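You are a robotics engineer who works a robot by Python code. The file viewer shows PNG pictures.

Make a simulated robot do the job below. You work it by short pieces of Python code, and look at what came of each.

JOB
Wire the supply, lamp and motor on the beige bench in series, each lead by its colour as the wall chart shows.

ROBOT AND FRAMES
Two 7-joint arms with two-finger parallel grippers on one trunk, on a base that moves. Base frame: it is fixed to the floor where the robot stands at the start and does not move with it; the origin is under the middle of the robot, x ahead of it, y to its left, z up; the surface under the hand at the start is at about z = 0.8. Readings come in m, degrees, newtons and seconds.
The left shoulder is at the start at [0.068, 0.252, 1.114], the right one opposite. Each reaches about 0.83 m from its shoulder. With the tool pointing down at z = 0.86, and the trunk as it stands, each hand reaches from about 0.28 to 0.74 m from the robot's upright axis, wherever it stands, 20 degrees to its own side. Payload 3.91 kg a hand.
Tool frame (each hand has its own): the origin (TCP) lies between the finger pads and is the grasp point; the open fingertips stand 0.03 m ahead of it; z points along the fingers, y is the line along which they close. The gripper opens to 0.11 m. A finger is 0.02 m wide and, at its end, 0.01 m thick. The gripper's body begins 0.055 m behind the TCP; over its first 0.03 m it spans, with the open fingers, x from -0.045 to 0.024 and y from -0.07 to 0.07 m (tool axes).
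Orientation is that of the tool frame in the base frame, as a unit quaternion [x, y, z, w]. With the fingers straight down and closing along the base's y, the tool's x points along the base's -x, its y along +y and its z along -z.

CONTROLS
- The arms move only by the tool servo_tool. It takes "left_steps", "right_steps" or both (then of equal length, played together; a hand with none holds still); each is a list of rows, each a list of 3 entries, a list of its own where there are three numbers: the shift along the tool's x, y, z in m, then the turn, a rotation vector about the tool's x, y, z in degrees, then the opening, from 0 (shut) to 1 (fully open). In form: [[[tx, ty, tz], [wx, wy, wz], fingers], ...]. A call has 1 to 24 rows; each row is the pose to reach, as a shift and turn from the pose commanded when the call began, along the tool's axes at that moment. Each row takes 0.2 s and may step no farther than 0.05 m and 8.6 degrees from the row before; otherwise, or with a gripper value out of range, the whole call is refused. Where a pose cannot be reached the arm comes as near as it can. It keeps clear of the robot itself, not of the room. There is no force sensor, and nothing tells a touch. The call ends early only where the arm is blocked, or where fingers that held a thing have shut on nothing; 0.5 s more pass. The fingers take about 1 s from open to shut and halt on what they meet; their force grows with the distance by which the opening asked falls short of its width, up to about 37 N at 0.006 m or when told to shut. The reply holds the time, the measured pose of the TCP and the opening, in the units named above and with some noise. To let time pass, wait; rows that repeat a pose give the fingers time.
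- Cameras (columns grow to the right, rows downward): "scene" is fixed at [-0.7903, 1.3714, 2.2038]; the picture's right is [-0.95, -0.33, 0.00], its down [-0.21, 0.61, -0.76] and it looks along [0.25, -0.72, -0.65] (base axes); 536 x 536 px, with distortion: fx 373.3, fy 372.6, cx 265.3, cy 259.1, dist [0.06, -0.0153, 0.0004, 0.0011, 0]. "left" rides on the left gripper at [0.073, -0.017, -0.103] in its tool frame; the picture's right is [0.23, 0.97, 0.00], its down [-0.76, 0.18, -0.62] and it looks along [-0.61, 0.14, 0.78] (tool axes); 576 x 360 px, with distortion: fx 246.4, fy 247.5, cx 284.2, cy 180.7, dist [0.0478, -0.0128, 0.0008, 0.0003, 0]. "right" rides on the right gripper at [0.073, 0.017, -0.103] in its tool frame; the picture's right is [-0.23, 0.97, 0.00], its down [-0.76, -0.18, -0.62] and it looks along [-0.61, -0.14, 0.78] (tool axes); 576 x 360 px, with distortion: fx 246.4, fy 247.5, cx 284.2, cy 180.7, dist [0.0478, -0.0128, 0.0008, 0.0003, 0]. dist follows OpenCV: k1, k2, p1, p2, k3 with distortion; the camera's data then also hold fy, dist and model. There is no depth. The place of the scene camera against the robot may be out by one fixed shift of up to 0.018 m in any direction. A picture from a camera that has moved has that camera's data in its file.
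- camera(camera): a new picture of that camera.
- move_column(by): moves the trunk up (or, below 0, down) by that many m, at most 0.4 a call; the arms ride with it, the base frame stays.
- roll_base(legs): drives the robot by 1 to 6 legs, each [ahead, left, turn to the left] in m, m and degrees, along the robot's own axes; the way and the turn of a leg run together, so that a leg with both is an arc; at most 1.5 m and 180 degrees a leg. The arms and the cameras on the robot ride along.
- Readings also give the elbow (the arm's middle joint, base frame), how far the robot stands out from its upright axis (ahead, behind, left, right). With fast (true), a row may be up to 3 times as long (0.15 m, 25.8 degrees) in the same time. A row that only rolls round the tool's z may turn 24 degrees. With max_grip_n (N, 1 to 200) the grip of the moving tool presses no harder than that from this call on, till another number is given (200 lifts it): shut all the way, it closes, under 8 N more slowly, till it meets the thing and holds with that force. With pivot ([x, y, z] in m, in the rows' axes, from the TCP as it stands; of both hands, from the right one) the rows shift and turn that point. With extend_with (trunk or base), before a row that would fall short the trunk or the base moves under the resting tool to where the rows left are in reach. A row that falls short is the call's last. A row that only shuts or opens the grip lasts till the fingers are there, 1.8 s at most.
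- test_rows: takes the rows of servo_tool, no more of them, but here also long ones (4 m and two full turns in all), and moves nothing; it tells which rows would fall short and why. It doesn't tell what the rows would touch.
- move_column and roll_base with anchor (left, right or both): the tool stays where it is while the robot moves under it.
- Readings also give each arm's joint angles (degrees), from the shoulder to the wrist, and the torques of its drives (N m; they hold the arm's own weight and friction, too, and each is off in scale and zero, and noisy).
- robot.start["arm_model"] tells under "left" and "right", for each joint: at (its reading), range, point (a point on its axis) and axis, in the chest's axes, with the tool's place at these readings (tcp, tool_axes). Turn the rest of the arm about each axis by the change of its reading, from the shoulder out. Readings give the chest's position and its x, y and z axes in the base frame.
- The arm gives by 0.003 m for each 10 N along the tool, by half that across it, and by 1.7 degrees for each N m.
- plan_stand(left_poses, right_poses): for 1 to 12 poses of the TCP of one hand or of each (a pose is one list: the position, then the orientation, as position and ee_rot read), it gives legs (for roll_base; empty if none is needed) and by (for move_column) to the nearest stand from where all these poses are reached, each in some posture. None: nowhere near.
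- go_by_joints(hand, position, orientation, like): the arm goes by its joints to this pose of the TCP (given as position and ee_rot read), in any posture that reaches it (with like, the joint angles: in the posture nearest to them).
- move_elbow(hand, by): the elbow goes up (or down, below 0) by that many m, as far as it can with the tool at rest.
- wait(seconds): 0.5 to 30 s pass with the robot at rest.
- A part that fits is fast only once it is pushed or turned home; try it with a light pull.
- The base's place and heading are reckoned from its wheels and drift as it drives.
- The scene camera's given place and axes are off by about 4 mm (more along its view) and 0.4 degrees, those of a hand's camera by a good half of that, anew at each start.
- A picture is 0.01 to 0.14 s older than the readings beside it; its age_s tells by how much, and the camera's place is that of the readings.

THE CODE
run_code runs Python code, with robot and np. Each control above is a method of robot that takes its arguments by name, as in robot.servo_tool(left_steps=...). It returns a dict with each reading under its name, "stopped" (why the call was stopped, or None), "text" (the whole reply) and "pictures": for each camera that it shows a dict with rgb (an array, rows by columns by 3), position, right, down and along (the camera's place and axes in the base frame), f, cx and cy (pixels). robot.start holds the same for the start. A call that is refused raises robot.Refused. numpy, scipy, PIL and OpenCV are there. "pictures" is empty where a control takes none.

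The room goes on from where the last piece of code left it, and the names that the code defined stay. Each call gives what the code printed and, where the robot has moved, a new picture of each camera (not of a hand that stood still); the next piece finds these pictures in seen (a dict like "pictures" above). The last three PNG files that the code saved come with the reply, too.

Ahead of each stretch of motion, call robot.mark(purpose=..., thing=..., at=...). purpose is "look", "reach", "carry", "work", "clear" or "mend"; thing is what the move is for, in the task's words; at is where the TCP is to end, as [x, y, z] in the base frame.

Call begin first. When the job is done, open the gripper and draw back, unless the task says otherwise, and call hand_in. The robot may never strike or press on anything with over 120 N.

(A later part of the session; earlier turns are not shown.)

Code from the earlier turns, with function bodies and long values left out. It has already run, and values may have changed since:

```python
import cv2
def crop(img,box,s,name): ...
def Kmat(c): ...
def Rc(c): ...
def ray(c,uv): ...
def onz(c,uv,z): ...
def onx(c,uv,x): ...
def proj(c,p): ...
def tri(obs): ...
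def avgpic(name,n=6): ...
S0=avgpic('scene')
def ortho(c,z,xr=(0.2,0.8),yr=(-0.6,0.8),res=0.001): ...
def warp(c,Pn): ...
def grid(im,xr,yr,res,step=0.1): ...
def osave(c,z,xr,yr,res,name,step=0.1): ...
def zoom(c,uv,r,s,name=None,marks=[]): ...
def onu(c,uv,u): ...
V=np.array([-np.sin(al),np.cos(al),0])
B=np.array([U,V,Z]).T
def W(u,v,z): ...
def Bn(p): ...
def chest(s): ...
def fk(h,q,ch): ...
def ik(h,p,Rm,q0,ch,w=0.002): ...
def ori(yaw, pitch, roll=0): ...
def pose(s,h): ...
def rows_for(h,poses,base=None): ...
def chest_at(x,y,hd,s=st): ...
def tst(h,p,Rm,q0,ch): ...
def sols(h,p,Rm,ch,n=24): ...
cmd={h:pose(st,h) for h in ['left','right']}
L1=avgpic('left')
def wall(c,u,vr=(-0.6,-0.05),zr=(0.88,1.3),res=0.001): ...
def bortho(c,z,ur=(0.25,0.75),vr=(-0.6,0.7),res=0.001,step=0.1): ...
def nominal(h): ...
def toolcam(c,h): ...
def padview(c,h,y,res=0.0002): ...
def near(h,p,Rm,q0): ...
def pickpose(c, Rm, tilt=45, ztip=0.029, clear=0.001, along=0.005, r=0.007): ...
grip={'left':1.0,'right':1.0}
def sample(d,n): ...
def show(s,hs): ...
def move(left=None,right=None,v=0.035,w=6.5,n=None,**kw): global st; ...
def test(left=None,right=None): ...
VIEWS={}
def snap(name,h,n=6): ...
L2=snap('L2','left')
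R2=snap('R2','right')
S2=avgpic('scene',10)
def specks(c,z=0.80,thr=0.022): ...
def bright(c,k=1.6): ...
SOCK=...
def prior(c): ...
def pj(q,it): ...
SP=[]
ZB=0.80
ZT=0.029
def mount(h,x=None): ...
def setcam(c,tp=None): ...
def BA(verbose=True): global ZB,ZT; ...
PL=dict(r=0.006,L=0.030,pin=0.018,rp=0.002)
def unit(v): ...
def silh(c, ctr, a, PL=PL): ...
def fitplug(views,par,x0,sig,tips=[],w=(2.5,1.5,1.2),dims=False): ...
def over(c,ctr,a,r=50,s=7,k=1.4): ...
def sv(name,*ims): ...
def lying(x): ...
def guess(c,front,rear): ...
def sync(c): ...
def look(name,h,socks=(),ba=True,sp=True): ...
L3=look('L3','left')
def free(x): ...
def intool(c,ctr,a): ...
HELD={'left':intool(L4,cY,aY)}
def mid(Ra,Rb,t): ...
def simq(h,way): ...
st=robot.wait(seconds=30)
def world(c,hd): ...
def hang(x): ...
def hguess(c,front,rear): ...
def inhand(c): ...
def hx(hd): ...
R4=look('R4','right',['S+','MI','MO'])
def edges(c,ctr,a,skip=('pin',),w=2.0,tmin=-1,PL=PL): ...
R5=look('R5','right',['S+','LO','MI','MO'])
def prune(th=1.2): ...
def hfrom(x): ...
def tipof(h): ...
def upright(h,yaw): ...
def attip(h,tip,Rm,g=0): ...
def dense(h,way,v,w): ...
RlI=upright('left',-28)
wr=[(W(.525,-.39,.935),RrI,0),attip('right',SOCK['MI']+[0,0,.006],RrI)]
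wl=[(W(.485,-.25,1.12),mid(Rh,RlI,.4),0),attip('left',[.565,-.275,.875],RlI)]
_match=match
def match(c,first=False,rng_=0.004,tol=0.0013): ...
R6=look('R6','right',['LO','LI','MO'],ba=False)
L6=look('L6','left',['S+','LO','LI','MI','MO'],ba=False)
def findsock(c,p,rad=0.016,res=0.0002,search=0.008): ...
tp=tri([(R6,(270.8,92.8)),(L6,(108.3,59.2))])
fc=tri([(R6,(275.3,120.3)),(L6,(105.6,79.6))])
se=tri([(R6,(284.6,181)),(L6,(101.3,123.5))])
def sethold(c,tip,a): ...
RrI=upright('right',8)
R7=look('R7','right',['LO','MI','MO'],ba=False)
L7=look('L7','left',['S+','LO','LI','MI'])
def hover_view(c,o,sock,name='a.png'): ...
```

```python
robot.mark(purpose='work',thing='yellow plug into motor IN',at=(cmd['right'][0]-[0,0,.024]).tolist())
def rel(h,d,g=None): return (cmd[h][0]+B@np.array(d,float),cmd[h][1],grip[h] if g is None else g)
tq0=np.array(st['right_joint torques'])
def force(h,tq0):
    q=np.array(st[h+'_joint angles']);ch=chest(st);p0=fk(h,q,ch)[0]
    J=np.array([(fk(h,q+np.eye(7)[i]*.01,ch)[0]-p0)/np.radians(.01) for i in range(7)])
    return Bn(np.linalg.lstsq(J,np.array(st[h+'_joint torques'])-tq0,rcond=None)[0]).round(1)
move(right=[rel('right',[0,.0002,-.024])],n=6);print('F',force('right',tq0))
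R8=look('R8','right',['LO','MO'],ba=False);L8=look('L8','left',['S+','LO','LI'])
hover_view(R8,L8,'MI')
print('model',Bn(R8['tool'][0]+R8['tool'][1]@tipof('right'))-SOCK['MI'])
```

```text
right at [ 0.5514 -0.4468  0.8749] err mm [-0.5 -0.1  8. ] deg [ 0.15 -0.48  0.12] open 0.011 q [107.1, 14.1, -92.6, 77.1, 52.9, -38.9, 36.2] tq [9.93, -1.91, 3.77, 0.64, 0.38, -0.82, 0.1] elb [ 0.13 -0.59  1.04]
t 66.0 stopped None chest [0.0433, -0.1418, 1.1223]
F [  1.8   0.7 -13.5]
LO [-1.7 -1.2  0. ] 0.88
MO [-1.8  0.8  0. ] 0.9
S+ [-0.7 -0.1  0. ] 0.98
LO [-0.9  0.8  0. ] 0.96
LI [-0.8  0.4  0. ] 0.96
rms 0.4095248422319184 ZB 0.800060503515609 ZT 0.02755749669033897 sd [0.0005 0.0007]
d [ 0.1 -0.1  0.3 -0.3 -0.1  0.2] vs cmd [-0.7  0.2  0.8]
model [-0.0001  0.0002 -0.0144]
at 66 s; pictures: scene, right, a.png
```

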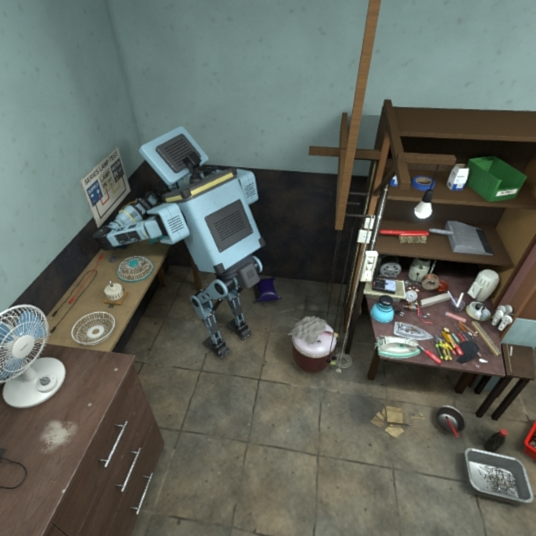

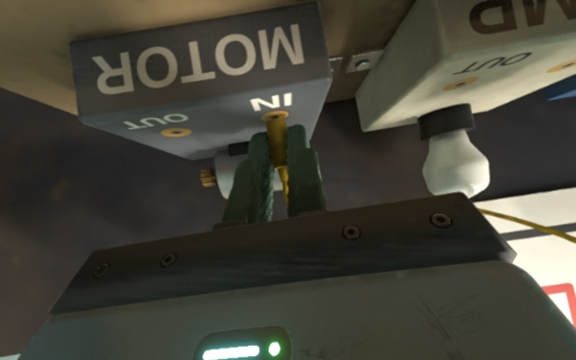

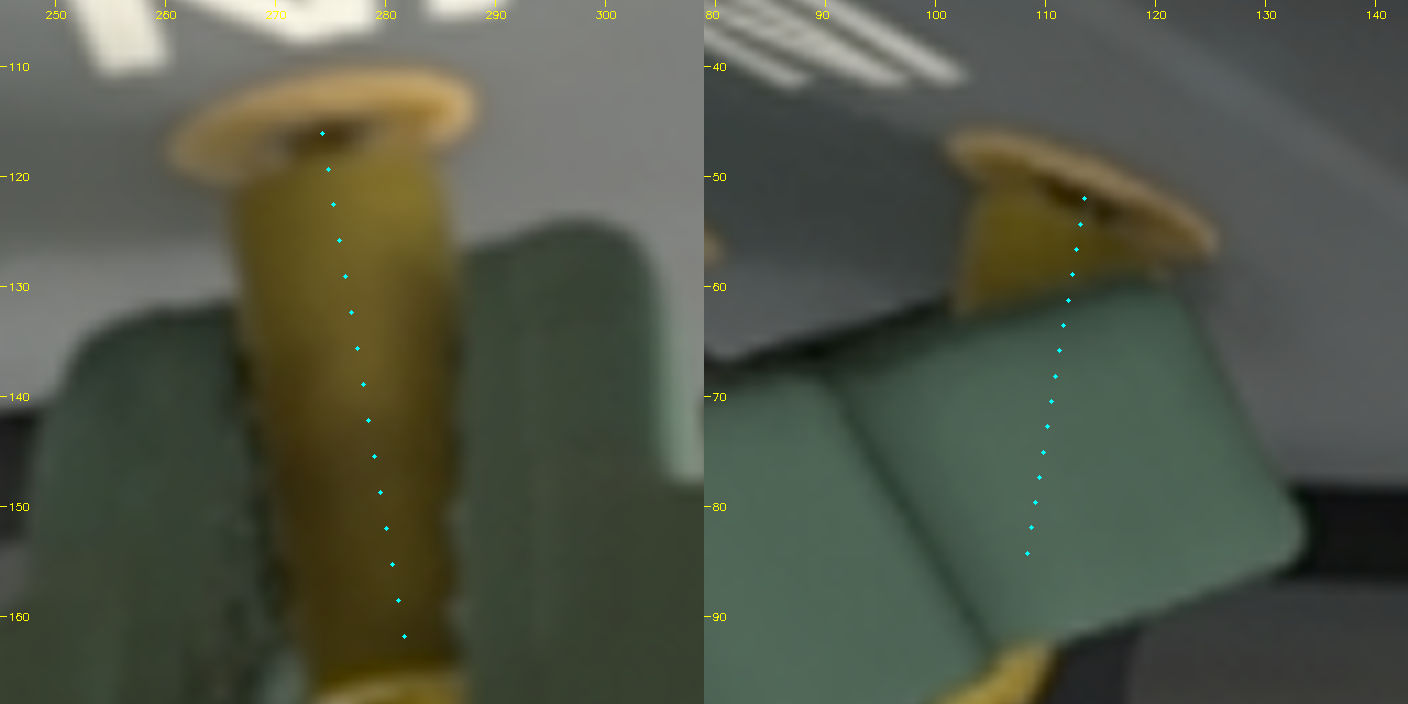

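```python
move(right=[rel('right',[0,0,-.007])],n=3);print('F',force('right',tq0))
R9=look('R9','right',['LO','MO'],ba=False);L9=look('L9','left',['S+','LO','LI'])
hover_view(R9,L9,'MI')
print('model',Bn(R9['tool'][0]+R9['tool'][1]@tipof('right'))-SOCK['MI'])
```

```text
right at [ 0.553  -0.4467  0.8708] err mm [ 1.1 -0.1 10.9] deg [ 0.02 -0.59  0.06] open 0.011 q [106.6, 14.0, -92.6, 76.8, 52.6, -38.5, 36.0] tq [9.01, -0.88, 2.56, -0.7, 0.47, -1.45, -0.03] elb [ 0.13 -0.59  1.04]
t 66.7 stopped None chest [0.043, -0.1416, 1.1223]
F [  4.   -1.  -16.5]
LO [-0.4 -0.1  0. ] 0.87
MO [-0.2  1.1  0. ] 0.9
S+ [-0.2  0.   0. ] 0.98
LO [-0.3 -0.3  0. ] 0.96
LI [-0.2 -0.1  0. ] 0.96
rms 0.40808557519462196 ZB 0.800120403433214 ZT 0.027492335853549123 sd [0.0005 0.0007]
d [ 0.4  0.1 -0.1 -0.  -0.1  0.4] vs cmd [-1.1  1.   1.5]
model [ 0.0005  0.0001 -0.0183]
at 67 s; pictures: scene, right, a.png
```

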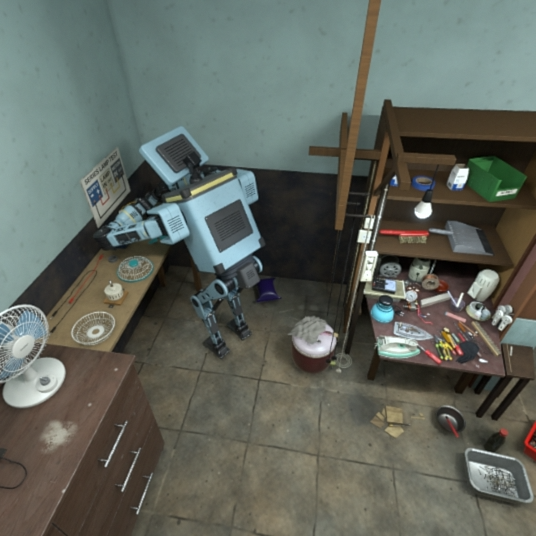

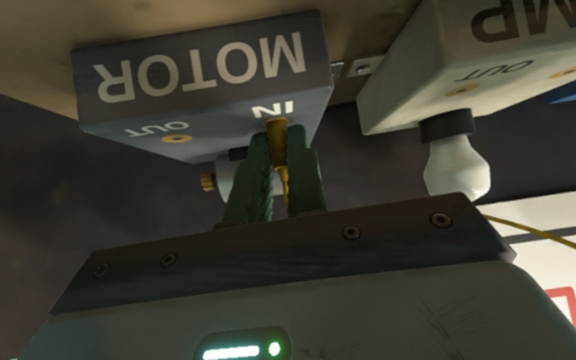

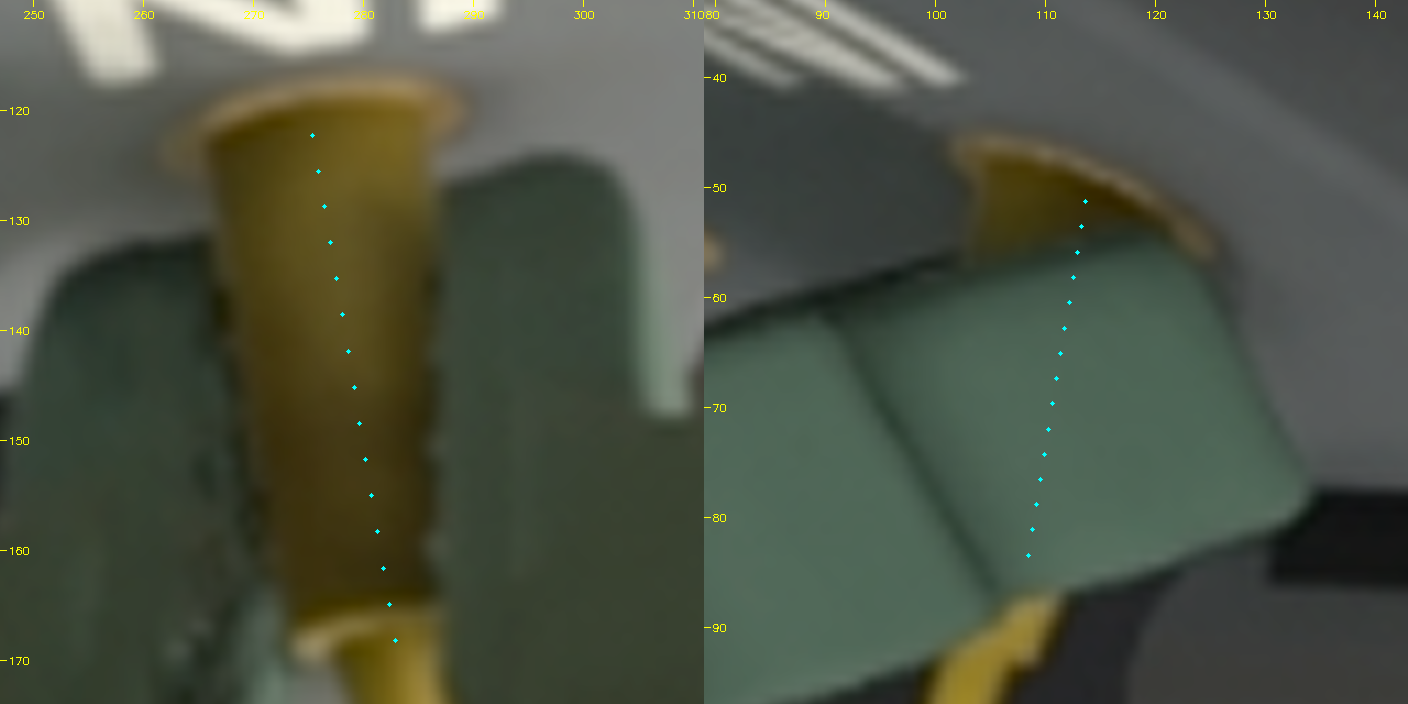

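```python
robot.mark(purpose='work',thing='light pull on yellow plug in motor IN',at=(cmd['right'][0]+[0,0,.0135]).tolist())
move(right=[rel('right',[0,0,.0135])],n=3);print('F',force('right',tq0))
R10=look('R10','right',['LO','MO'],ba=False);L10=look('L10','left',['S+','LO','LI'])
hover_view(R10,L10,'MI')
print('model',Bn(R10['tool'][0]+R10['tool'][1]@tipof('right'))-SOCK['MI'])
```

```text
right at [ 0.5531 -0.4463  0.8709] err mm [ 1.2  0.3 -2.5] deg [-0.19  0.36  0.21] open 0.011 q [107.1, 13.9, -92.5, 76.6, 54.4, -39.3, 34.9] tq [20.53, -0.67, 12.39, 0.93, -0.73, 1.63, 0.03] elb [ 0.13 -0.59  1.05]
t 67.7 stopped None chest [0.0451, -0.1414, 1.1233]
F [ 0.2 -2.   5.5]
LO [0.5 0.6 0. ] 0.89
MO [0.9 0.  0. ] 0.9
S+ [0.2 0.  0. ] 0.98
LO [ 0. -0.  0.] 0.96
LI [ 0.1 -0.   0. ] 0.96
rms 0.40254829681807247 ZB 0.8001493989980188 ZT 0.027501410123932667 sd [0.0005 0.0007]
d [-0.1  0.  -0.  -0.3 -0.   0.3] vs cmd [0.4 0.7 0.9]
model [ 0.0004  0.0001 -0.0184]
at 68 s; pictures: scene, a.png
```

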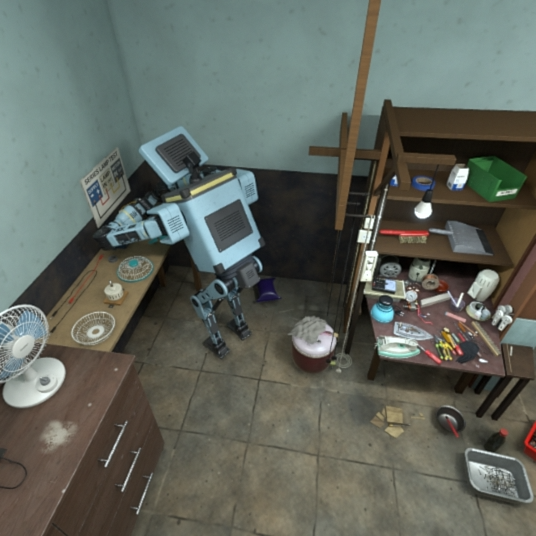

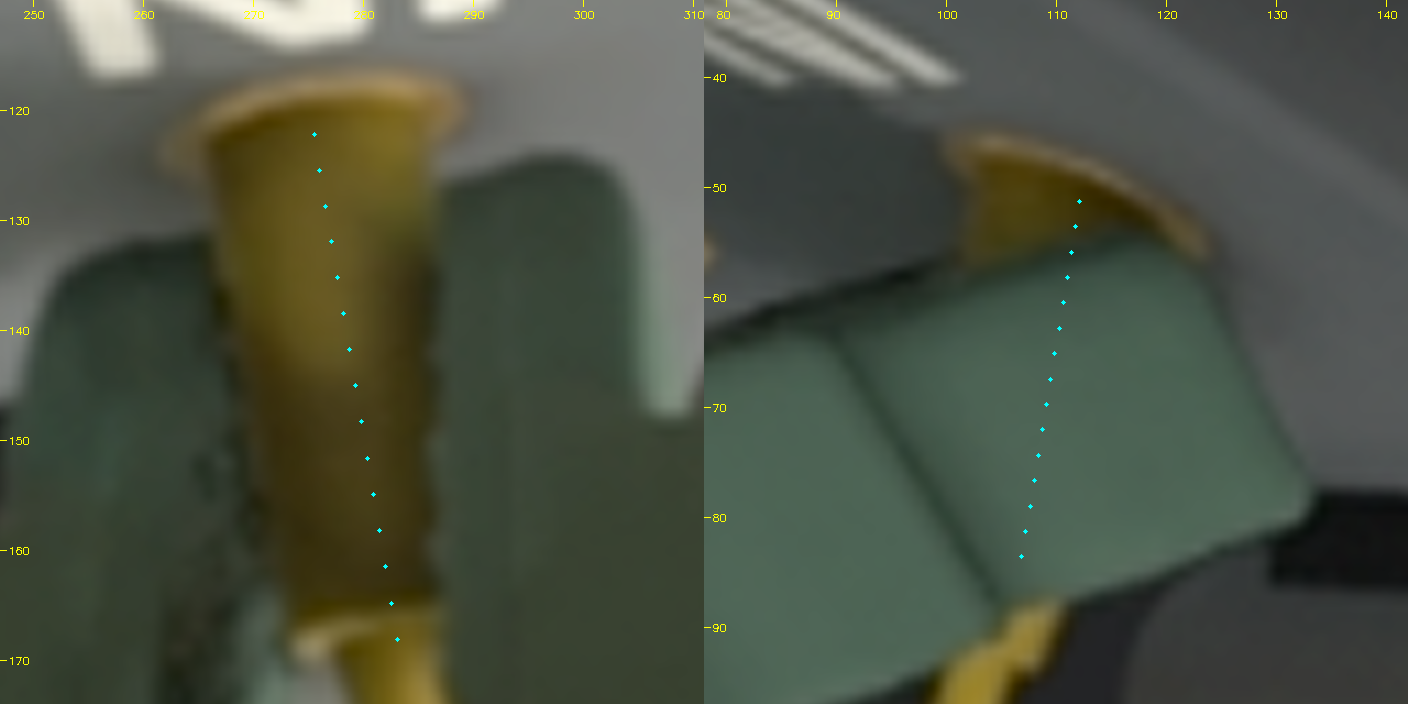

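```python
for k in ['L8','L9','R9','L7']: VIEWS.pop(k)
pr_=W(.485,-.48,.925)
robot.mark(purpose='clear',thing='yellow plug in motor IN',at=pr_.tolist())
move(right=[rel('right',[0,0,-.002],.3)],n=1)
sync(L10)
move(right=[rel('right',[-.035,-.005,.018]),(pr_,ori(28,45),.3)],v=.025)
robot.mark(purpose='carry',thing='yellow lead to lamp OUT',at=attip('left',SOCK['LO']-[0,0,.018],RlI)[0].tolist())
RlI=upright('left',-25)
move(left=[attip('left',SOCK['LO']+[0,0,.007],RlI)],v=.025)
L11=look('L11','left',['LO','LI'],ba=False);R11=look('R11','right',['LO','LI','MO','S+'])
hover_view(L11,R11,'LO')
sv('b.png',over(L11,*world(L11,HELD['left']),55,6),over(R11,*world(L11,HELD['left']),40,8))
```

```text
right at [ 0.554  -0.4468  0.8715] err mm [ 2.1 -0.1  0.1] deg [-0.3  -0.18  0.35] open 0.0329 q [106.9, 13.9, -92.3, 76.4, 54.1, -38.7, 34.8] tq [17.09, -1.14, 9.32, 1.59, -0.29, 0.72, 0.08] elb [ 0.13 -0.59  1.04]
t 68.5 stopped None chest [0.0447, -0.1415, 1.1235]
right at [ 0.4839 -0.4822  0.9251] err mm [-1.1 -2.2  0.1] deg [-0.11 -0.08  0.18] open 0.0329 q [112.9, 27.9, -90.9, 86.5, 88.9, -41.2, -5.1] tq [16.63, -0.58, 9.94, 0.84, -0.02, 0.92, 0.07] elb [ 0.08 -0.64  1.08]
t 70.4 stopped None chest [0.0446, -0.1431, 1.1248]
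left at [ 0.5448 -0.3247  0.8943] err mm [ 0.2 -0.3 -1.5] deg [-0.09  0.27  0.05] open 0.0112 q [94.5, 33.9, -79.1, 112.9, 19.2, -90.0, 82.9] tq [16.42, 1.05, 9.04, 2.73, -0.94, 0.27, 0.07] elb [0.49 0.03 1.  ]
t 71.5 stopped None chest [0.0435, -0.1418, 1.124]
LO [-1.4  0.6  0. ] 0.95
LI [-1.3  0.2  0. ] 0.96
match (np.float64(5.223458150577239), array([ 0.0005, -0.001 ])) 6 13
LO [-0.2  0.1  0. ] 0.86
LI [-0.2  0.4  0. ] 0.81
MO [-0.7 -0.2  0. ] 0.95
S+ [-0.   1.5  0. ] 0.72
rms 0.40452874852402 ZB 0.7999678604390039 ZT 0.027881675120863734 sd [0.0005 0.0007]
d [ 0.5  0.2 -0.1 -0.9 -0.6 -0.5] vs cmd [-0.6 -1.6 -0.2]
at 72 s; pictures: scene, right, left, a.png, b.png
```

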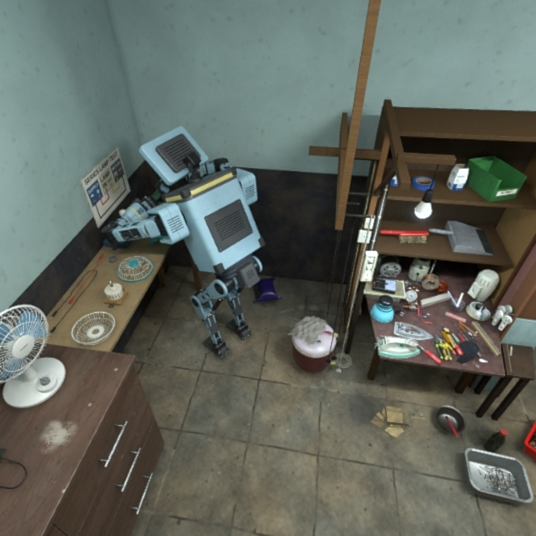

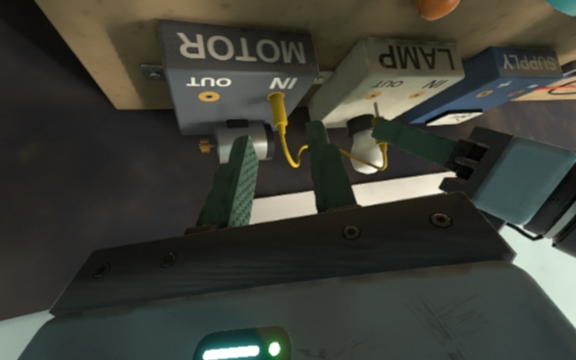

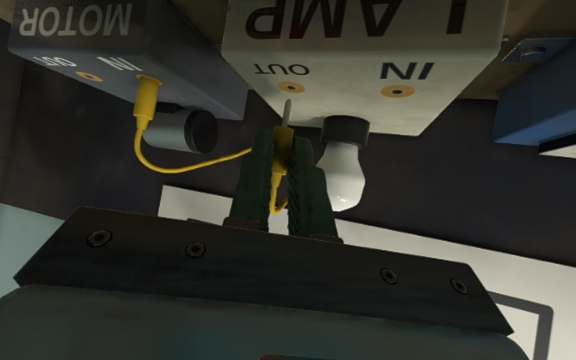

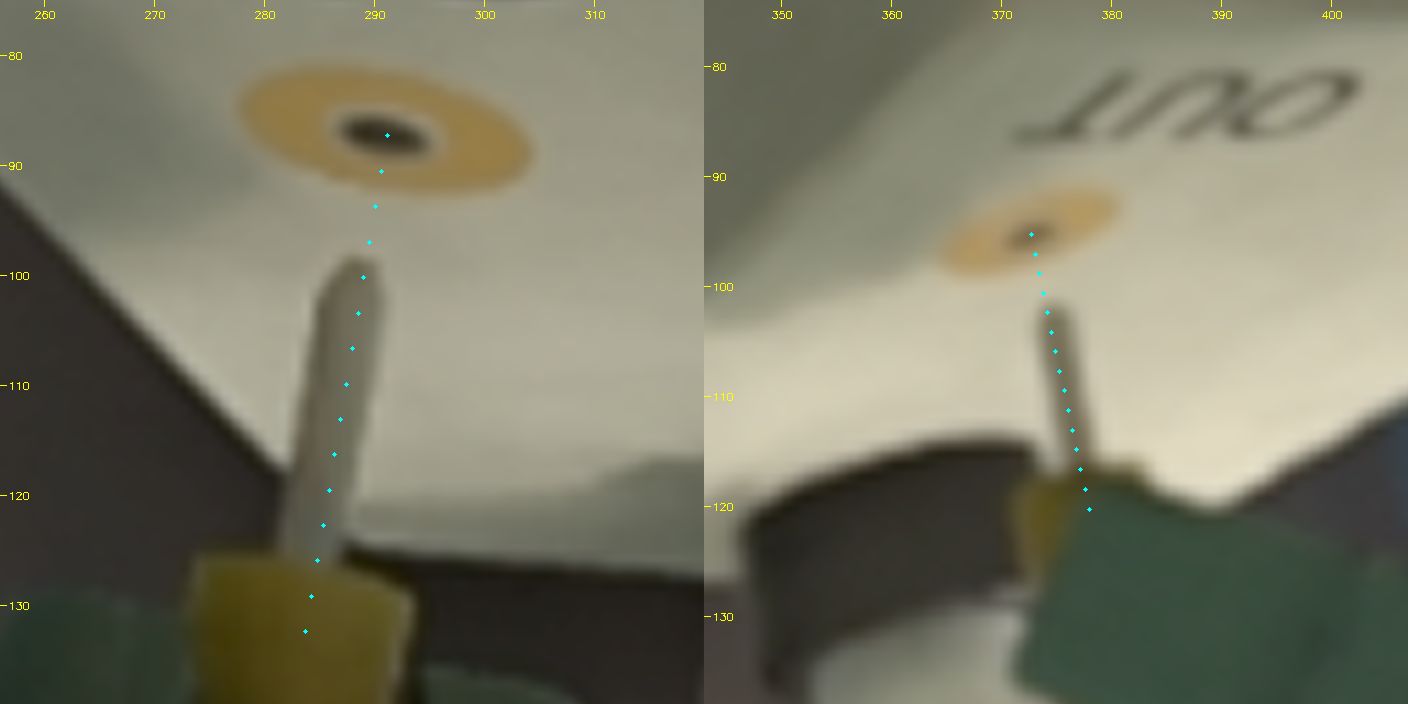

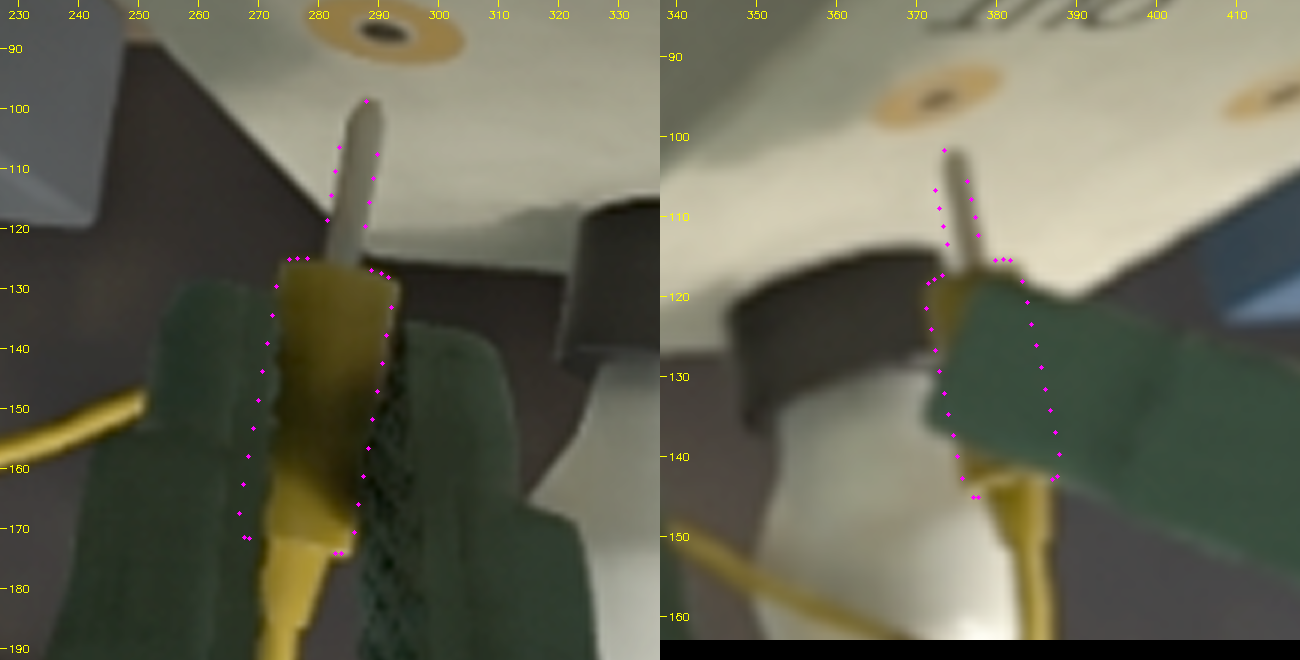

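```python
tp=tri([(L11,(288.7,98.3)),(R11,(374.6,101.2))]);off=Bn(tp[0])-SOCK['LO'];print(off,tp[1])
sethold(L11,tp[0],world(L11,HELD['left'])[1])
robot.mark(purpose='work',thing='yellow plug into lamp OUT',at=(cmd['left'][0]-[0,0,.025]).tolist())
tq0=np.array(st['left_joint torques'])
move(left=[rel('left',[-off[0],-off[1],-.005]),rel('left',[-off[0],-off[1],-off[2]-.018-.010])],n=8);print('F',force('left',tq0))
L12=look('L12','left',['LI'],ba=False);R12=look('R12','right',['LI','MO'])
hover_view(L12,R12,'LO')
print('model',Bn(L12['tool'][0]+L12['tool'][1]@tipof('left'))-SOCK['LO'])
```

```text
[-0.001  -0.0001  0.0072] [7.88092948596373e-06, 7.880929486062029e-06]
[np.float64(-0.0025692633539345384), np.float64(0.00036053974741301304), np.float64(0.029174173953136085), np.float64(0.8994425152102525), np.float64(-0.011862221835764042)]
left at [ 0.546  -0.3262  0.8708] err mm [ 0.4 -1.9 10.2] deg [-0.15 -0.99 -0.23] open 0.0112 q [91.3, 33.7, -80.3, 111.2, 14.6, -87.5, 84.1] tq [8.48, 0.42, 2.87, -0.21, 1.54, 0.45, 0.07] elb [0.48 0.03 0.98]
t 73.6 stopped None chest [0.0441, -0.1413, 1.1247]
F [  2.6  -5.7 -18.5]
LI [6.5 0.  0. ] 0.88
match (np.float64(11.448582367707472), array([-0.0005, -0.001 ])) 13 14
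LI [0.8 1.1 0. ] 0.79
MO [1. 0. 0.] 0.95
rms 0.40980455797564963 ZB 0.799997841377032 ZT 0.02788732873474737 sd [0.0004 0.0007]
d [ 0.1  0.  -0.5 -0.   0.  -0. ] vs cmd [-1.8 -1.   0.4]
model [ 0.0014 -0.0005 -0.0174]
at 74 s; pictures: scene, left, a.png
```

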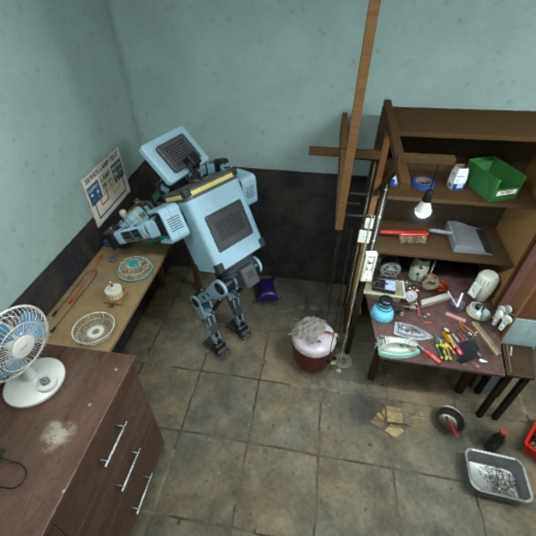

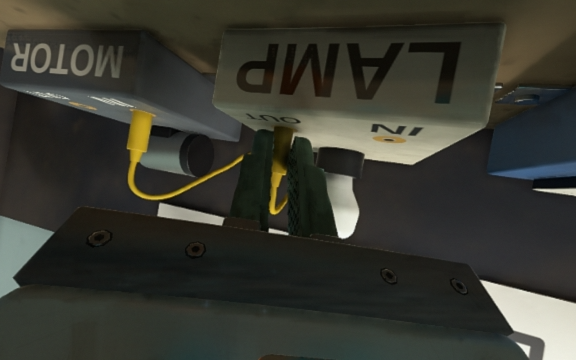

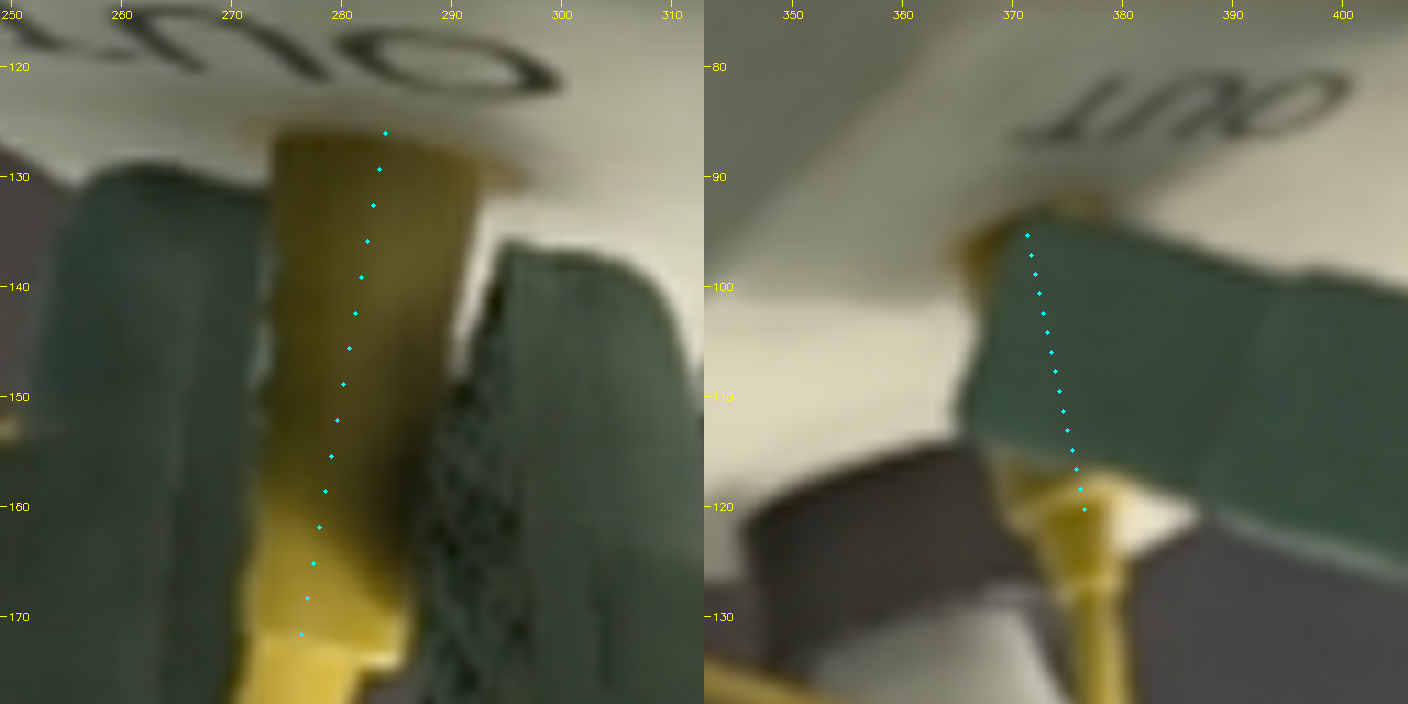

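```python
for k in ['L12','R12']: VIEWS.pop(k)
robot.mark(purpose='work',thing='light pull on yellow plug in lamp OUT',at=(cmd['left'][0]+[0,0,.0125]).tolist())
move(left=[rel('left',[0,0,.0128])],n=3);print('F',force('left',tq0))
L13=look('L13','left',[],ba=False,sp=False);R13=look('R13','right',['MO'])
hover_view(L13,R13,'LO')
print('model',Bn(L13['tool'][0]+L13['tool'][1]@tipof('left'))-SOCK['LO'])
```

```text
left at [ 0.5457 -0.3254  0.8708] err mm [ 0.1 -1.  -2.6] deg [-0.46  0.21  0.1 ] open 0.0112 q [92.7, 33.7, -80.8, 111.4, 16.7, -88.1, 84.1] tq [19.83, -0.53, 11.01, 2.91, -1.71, 0.43, 0.04] elb [0.49 0.04 0.99]
t 74.4 stopped None chest [0.0447, -0.143, 1.122]
F [ 1.7 -4.3  4.3]
match (np.float64(11.018941993821072), array([0.0005, 0.    ])) 12 13
MO [-0.6  0.3  0. ] 0.95
rms 0.4054364186655981 ZB 0.8000088186260854 ZT 0.027835265432041432 sd [0.0004 0.0007]
d [ 0.3 -0.2  0.1  0.2 -0.1 -0.3] vs cmd [-0.5 -1.7 -1. ]
model [-0.0004 -0.0003 -0.0182]
at 74 s; pictures: scene, a.png
```

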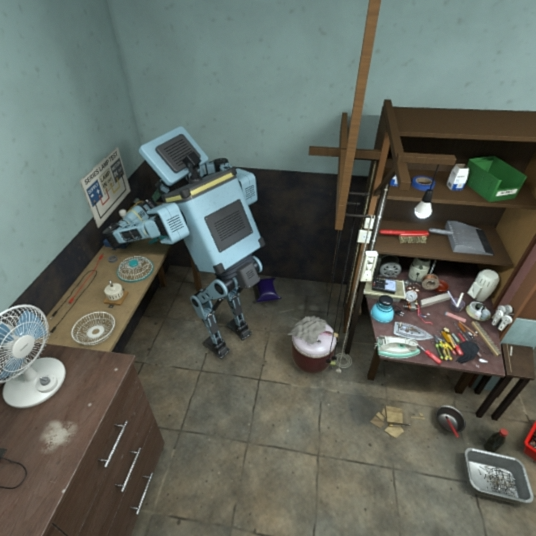

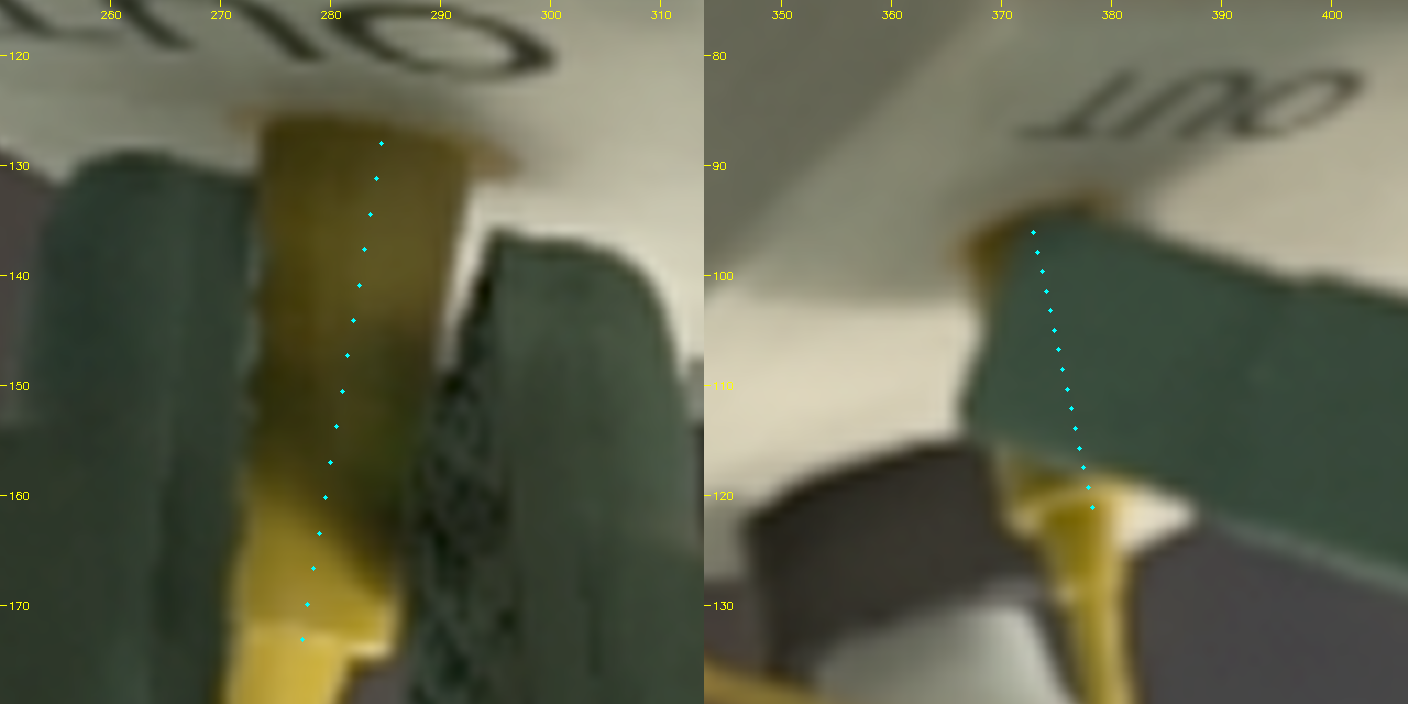

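```python
for o in ([(R2,(438.5,126.5)),(R4,(417,158.5)),(R5,(429,154.5)),(L6,(546.5,225.5)),(L1,(260.5,177.5))],[(R2,(190.5,167)),(R4,(130,205)),(R5,(99.5,208)),(L6,(145,158.5)),(L11,(162,185))]):
    t=tri(o);print(Bn(t[0]),np.round(t[1],4))
print([Bn(onz(c,uv,ZB)) for c,uv in [(L2,(152,1)),(L2,(104,207)),(L3,(80,1)),(L3,(30,200)),(L1,(270,141)),(L1,(500,39))]])
for u in (.675,.68,.685,.69): print(u,[onu(c,uv,u)[2].round(4) for c,uv in [(L1,(300,202)),(L1,(570,121)),(R2,(500,159.5)),(R2,(100,230)),(R4,(500,185.5)),(L6,(570,269.5))]])
sv('a.png',zoom(bright(S2),(85,260),45,8),zoom(bright(R11),(490,170),90,4))
g=guess(L1,(516,18.5),(498,25));print(g)
sv('b.png',over(L1,*lying(g),30,10),zoom(bright(S0),(80,230),45,8))
```

```text
[ 0.6745 -0.0919  0.9251] [0.0002 0.0007 0.0002 0.0009 0.0001]
[ 0.6745 -0.5142  0.9247] [0.0008 0.0007 0.0005 0.0007 0.0007]
[array([0.6745, 0.1036, 0.8   ]), array([0.6723, 0.2972, 0.8   ]), array([0.6758, 0.1464, 0.8   ]), array([0.6717, 0.2675, 0.8   ]), array([ 0.6734, -0.0776,  0.8   ]), array([0.636 , 0.3654, 0.8   ])]
0.675 [np.float64(1.0181), np.float64(1.0062), np.float64(0.9952), np.float64(1.0041), np.float64(0.9812), np.float64(0.9543)]
0.68 [np.float64(1.0126), np.float64(1.0005), np.float64(0.9948), np.float64(1.0039), np.float64(0.9814), np.float64(0.9548)]
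0.685 [np.float64(1.0072), np.float64(0.9949), np.float64(0.9945), np.float64(1.0036), np.float64(0.9815), np.float64(0.9554)]
0.69 [np.float64(1.0018), np.float64(0.9892), np.float64(0.9941), np.float64(1.0034), np.float64(0.9817), np.float64(0.9559)]
[np.float64(0.6098754157727923), np.float64(0.36801924900006333), np.float64(1.5466409793172167)]
at 74 s; pictures: a.png, b.png
```

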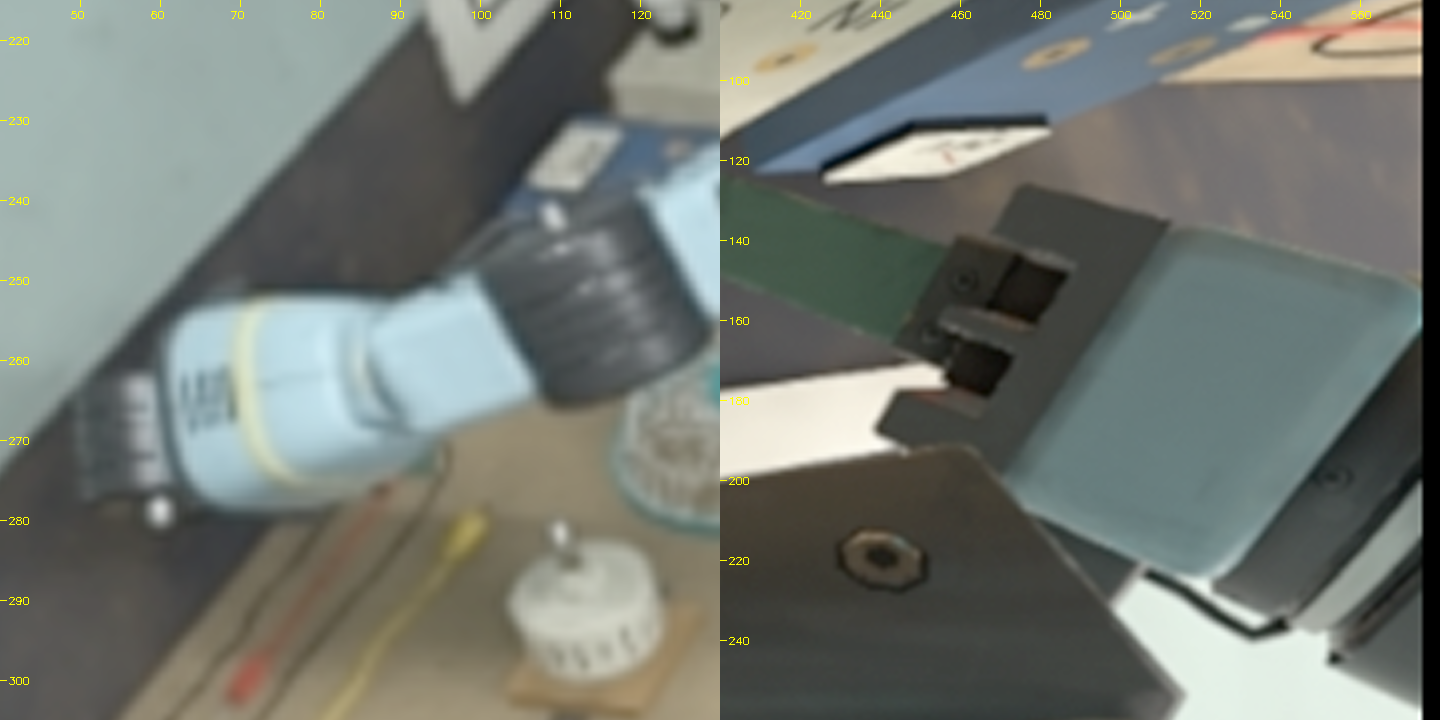

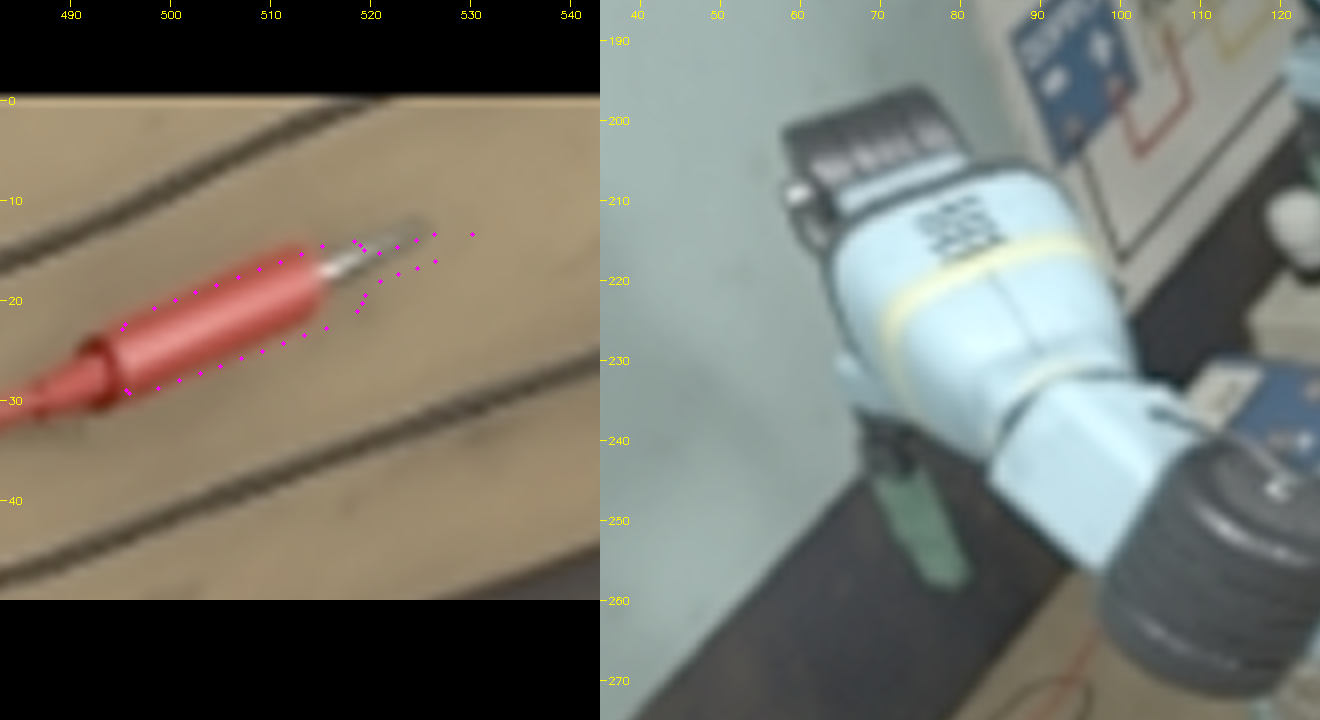

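```python
VIEWS.pop('L13');VIEWS.pop('R13')
cR=W(.609,.363,ZB+.006)
RpR=ori(-96,-45,3);print(Bn(RpR[:,2]))
preR=pickpose(cR,RpR,ztip=ZT,r=.006)+W(-.012,-.005,.035)
Rl0=cmd['left'][1]
p0=cmd['left'][0]
wl=[(p0+W(-.032,.015,.02),Rl0,.3),(W(.50,-.2,.97),mid(Rl0,RpR,.1),.3),(W(.52,.05,.97),mid(Rl0,RpR,.42),.25),(W(.56,.27,.92),mid(Rl0,RpR,.8),.2),(preR,RpR,.2)]
wr=[(W(.485,-.48,.927),cmd['right'][1],.3),(W(.47,-.47,.94),cmd['right'][1],.3),(W(.43,-.4,.98),ori(22,45),.3),(W(.41,-.33,.995),ori(14,45),.3),(W(.40,-.31,1.0),ori(10,45),.3)]
simq('left',wl)
TT=None;TT=list(dense('left',wl,.04,7)[0]);print(TT)
test(left=wl,right=wr)
```

```text
[ 0.1107  0.6994 -0.7061]
[ 93.  35. -80. 120.  18. -95.  86.] 0.0 elb [0.49 0.04 0.99] wr [ 0.38 -0.25  1.01] z [ 0.71 -0.32 -0.62]
[ 100.   53.  -71.  139.   41. -101.   76.] 0.0 elb [0.5  0.13 1.05] wr [ 0.38 -0.15  1.11] z [ 0.63 -0.28 -0.73]
[106.  99. -70. 140.  76. -88.  20.] 0.0001 elb [0.35 0.34 1.13] wr [0.45 0.05 1.15] z [ 0.36  0.01 -0.93]
[ 91. 111. -76. 119.  67. -90. -34.] 0.0 elb [0.29 0.36 1.16] wr [0.53 0.18 1.09] z [ 0.14  0.47 -0.87]
[ 83. 103. -82. 104.  52. -87. -47.] 0.0 elb [0.34 0.34 1.14] wr [0.57 0.21 1.  ] z [ 0.11  0.7  -0.71]
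[np.float64(0.0), np.float64(1.0151970252123474), np.float64(4.369308796964293), np.float64(10.63927689895652), np.float64(16.74526233468692), np.float64(19.95893887980818)]
every row is in reach
at 74 s; pictures: scene
```

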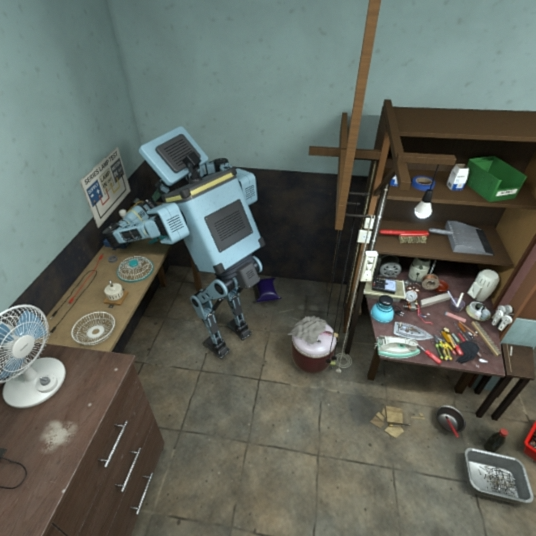

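```python
T_=TT;TT=None
robot.mark(purpose='clear',thing='yellow plug in lamp OUT',at=wl[0][0].tolist())
move(left=[rel('left',[0,0,-.002],.3)],n=1)
wl[1]=(W(.51,-.2,.96),)+wl[1][1:];wl[2]=(W(.545,.05,.95),)+wl[2][1:];wl[3]=(W(.57,.27,.91),)+wl[3][1:]
TT=[0]+[t+.7 for t in T_[1:]]
robot.mark(purpose='reach',thing='red lead',at=pickpose(cR,RpR,ztip=ZT,r=.006).tolist())
move(left=wl,right=wr);TT=None
L14=look('L14','left',ba=False);R14=look('R14','right',['S-','S+','LI','MO'])
sv('a.png',over(L14,cR,V,60,7))
```

```text
left at [ 0.5456 -0.3246  0.8723] err mm [ 0.1 -0.2  0.9] deg [-0.01  0.03 -0.24] open 0.033 q [92.6, 33.8, -80.6, 111.5, 16.6, -87.8, 84.3] tq [16.07, 1.09, 8.67, 2.58, -0.95, 0.11, 0.1] elb [0.49 0.03 0.99]
t 75.2 stopped None chest [0.0443, -0.1429, 1.1224]
left at [0.5918 0.3389 0.863 ] err mm [-2.2 -1.7  0.3] deg [ 0.31 -0.03 -0.11] open 0.021 q [79.5, 102.6, -79.7, 104.4, 52.4, -86.9, -46.5] tq [4.56, 11.42, 8.2, -0.88, -0.64, -0.32, 0.06] elb [0.34 0.34 1.15]
right at [ 0.4008 -0.31    1.0011] err mm [ 0.8 -0.   1.1] deg [-0.02 -0.09  0.18] open 0.0329 q [123.3, 17.3, -90.7, 119.2, 53.5, -66.4, 67.1] tq [13.85, -0.12, 9.56, -1.62, -0.43, 0.37, -0.03] elb [ 0.12 -0.61  1.14]
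t 80.3 stopped None chest [0.0438, -0.1424, 1.1241]
match (np.float64(1.8714527062329314), array([ 0.002, -0.003])) 2 22
match (np.float64(7.586055875490351), array([-0.001 ,  0.0005])) 9 12
S- [1.  0.2 0. ] 0.84
S+ [1.1 0.1 0. ] 0.85
LI [1.2 0.  0. ] 0.92
MO [ 1.  -0.9  0. ] 0.88
rms 0.41311581404417613 ZB 0.8000122214811332 ZT 0.02784276031421251 sd [0.0005 0.0007]
d [-0.1  0.  -0.4  0.1  0.4  0.6] vs cmd [ 0.8 -0.1  0.3]
at 80 s; pictures: scene, right, left, a.png
```

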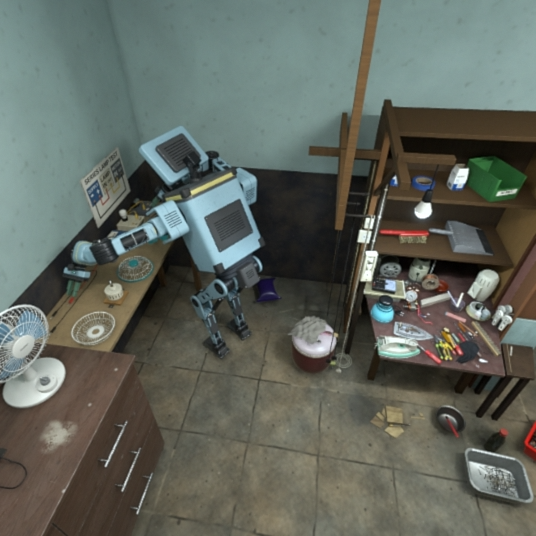

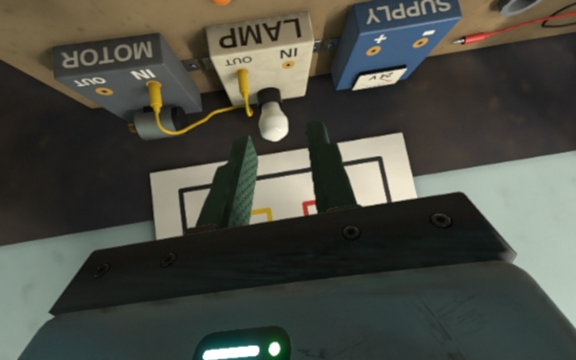

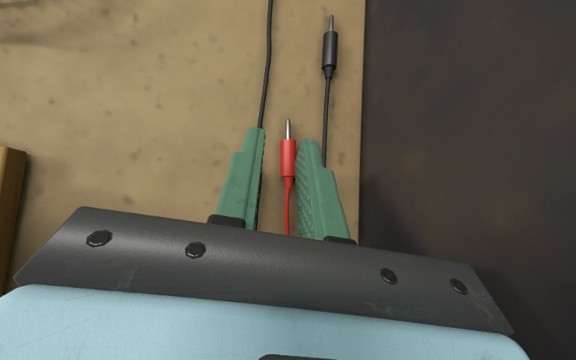

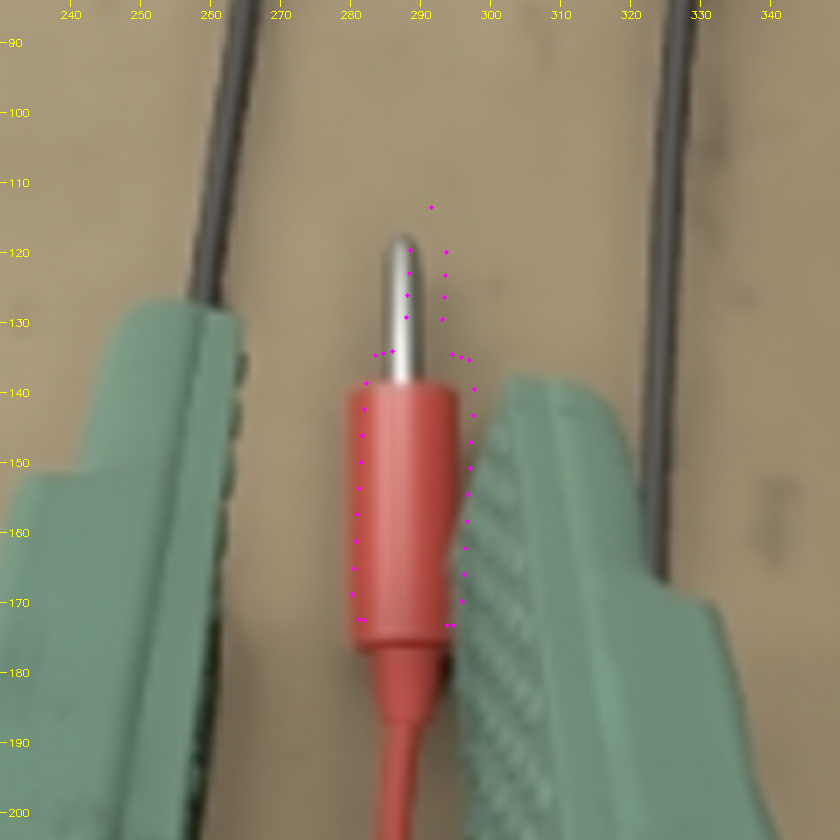

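```python
g=guess(L14,(287.5,139.5),(287.9,176.5))
x=fitplug([(L14,dict(tmin=-.004))],lying,g,[.003,.003,.1],tips=[(L14,(287.4,117.5))],w=(1.5,1.2));print(g,np.degrees(x[2]))
print('edge',Bn(onz(L14,(365,5),ZB)),Bn(onz(L14,(359,240),ZB)),'cables',Bn(onz(L14,(259,125),ZB+.002)),Bn(onz(L14,(323.5,160),ZB+.002)))
print('B2',guess(L14,(331,31),(329,68)))
cR,aR=lying(x)
RpR=ori(-93,-45,2);pg=pickpose(cR,RpR,ztip=ZT,r=.006,clear=.0008)
print([Bn(pg+RpR@np.array(q)).round(3) for q in [(.024,.058,-.055),(-.045,.058,-.055),(.024,.06,-.1),(0,.07,-.19)]])
```

```text
fit [0.6081 0.3595 1.6364] sd [0.0001 0.0001 0.0093] rms 1.1 [17]
[np.float64(0.6080892801547757), np.float64(0.3600219251532438), np.float64(1.643910944280869)] 93.75795342634042
edge [0.6706 0.5037 0.8   ] [0.6727 0.3001 0.8   ] cables [0.5848 0.384  0.802 ] [0.6386 0.3621 0.802 ]
B2 [np.float64(0.6379096688719484), np.float64(0.4528446808592732), np.float64(1.5686101039136535)]
[array([0.661, 0.317, 0.885]), array([0.66 , 0.268, 0.837]), array([0.66 , 0.285, 0.917]), array([0.665, 0.204, 0.964])]
at 80 s; pictures: none, as the robot has not moved
```

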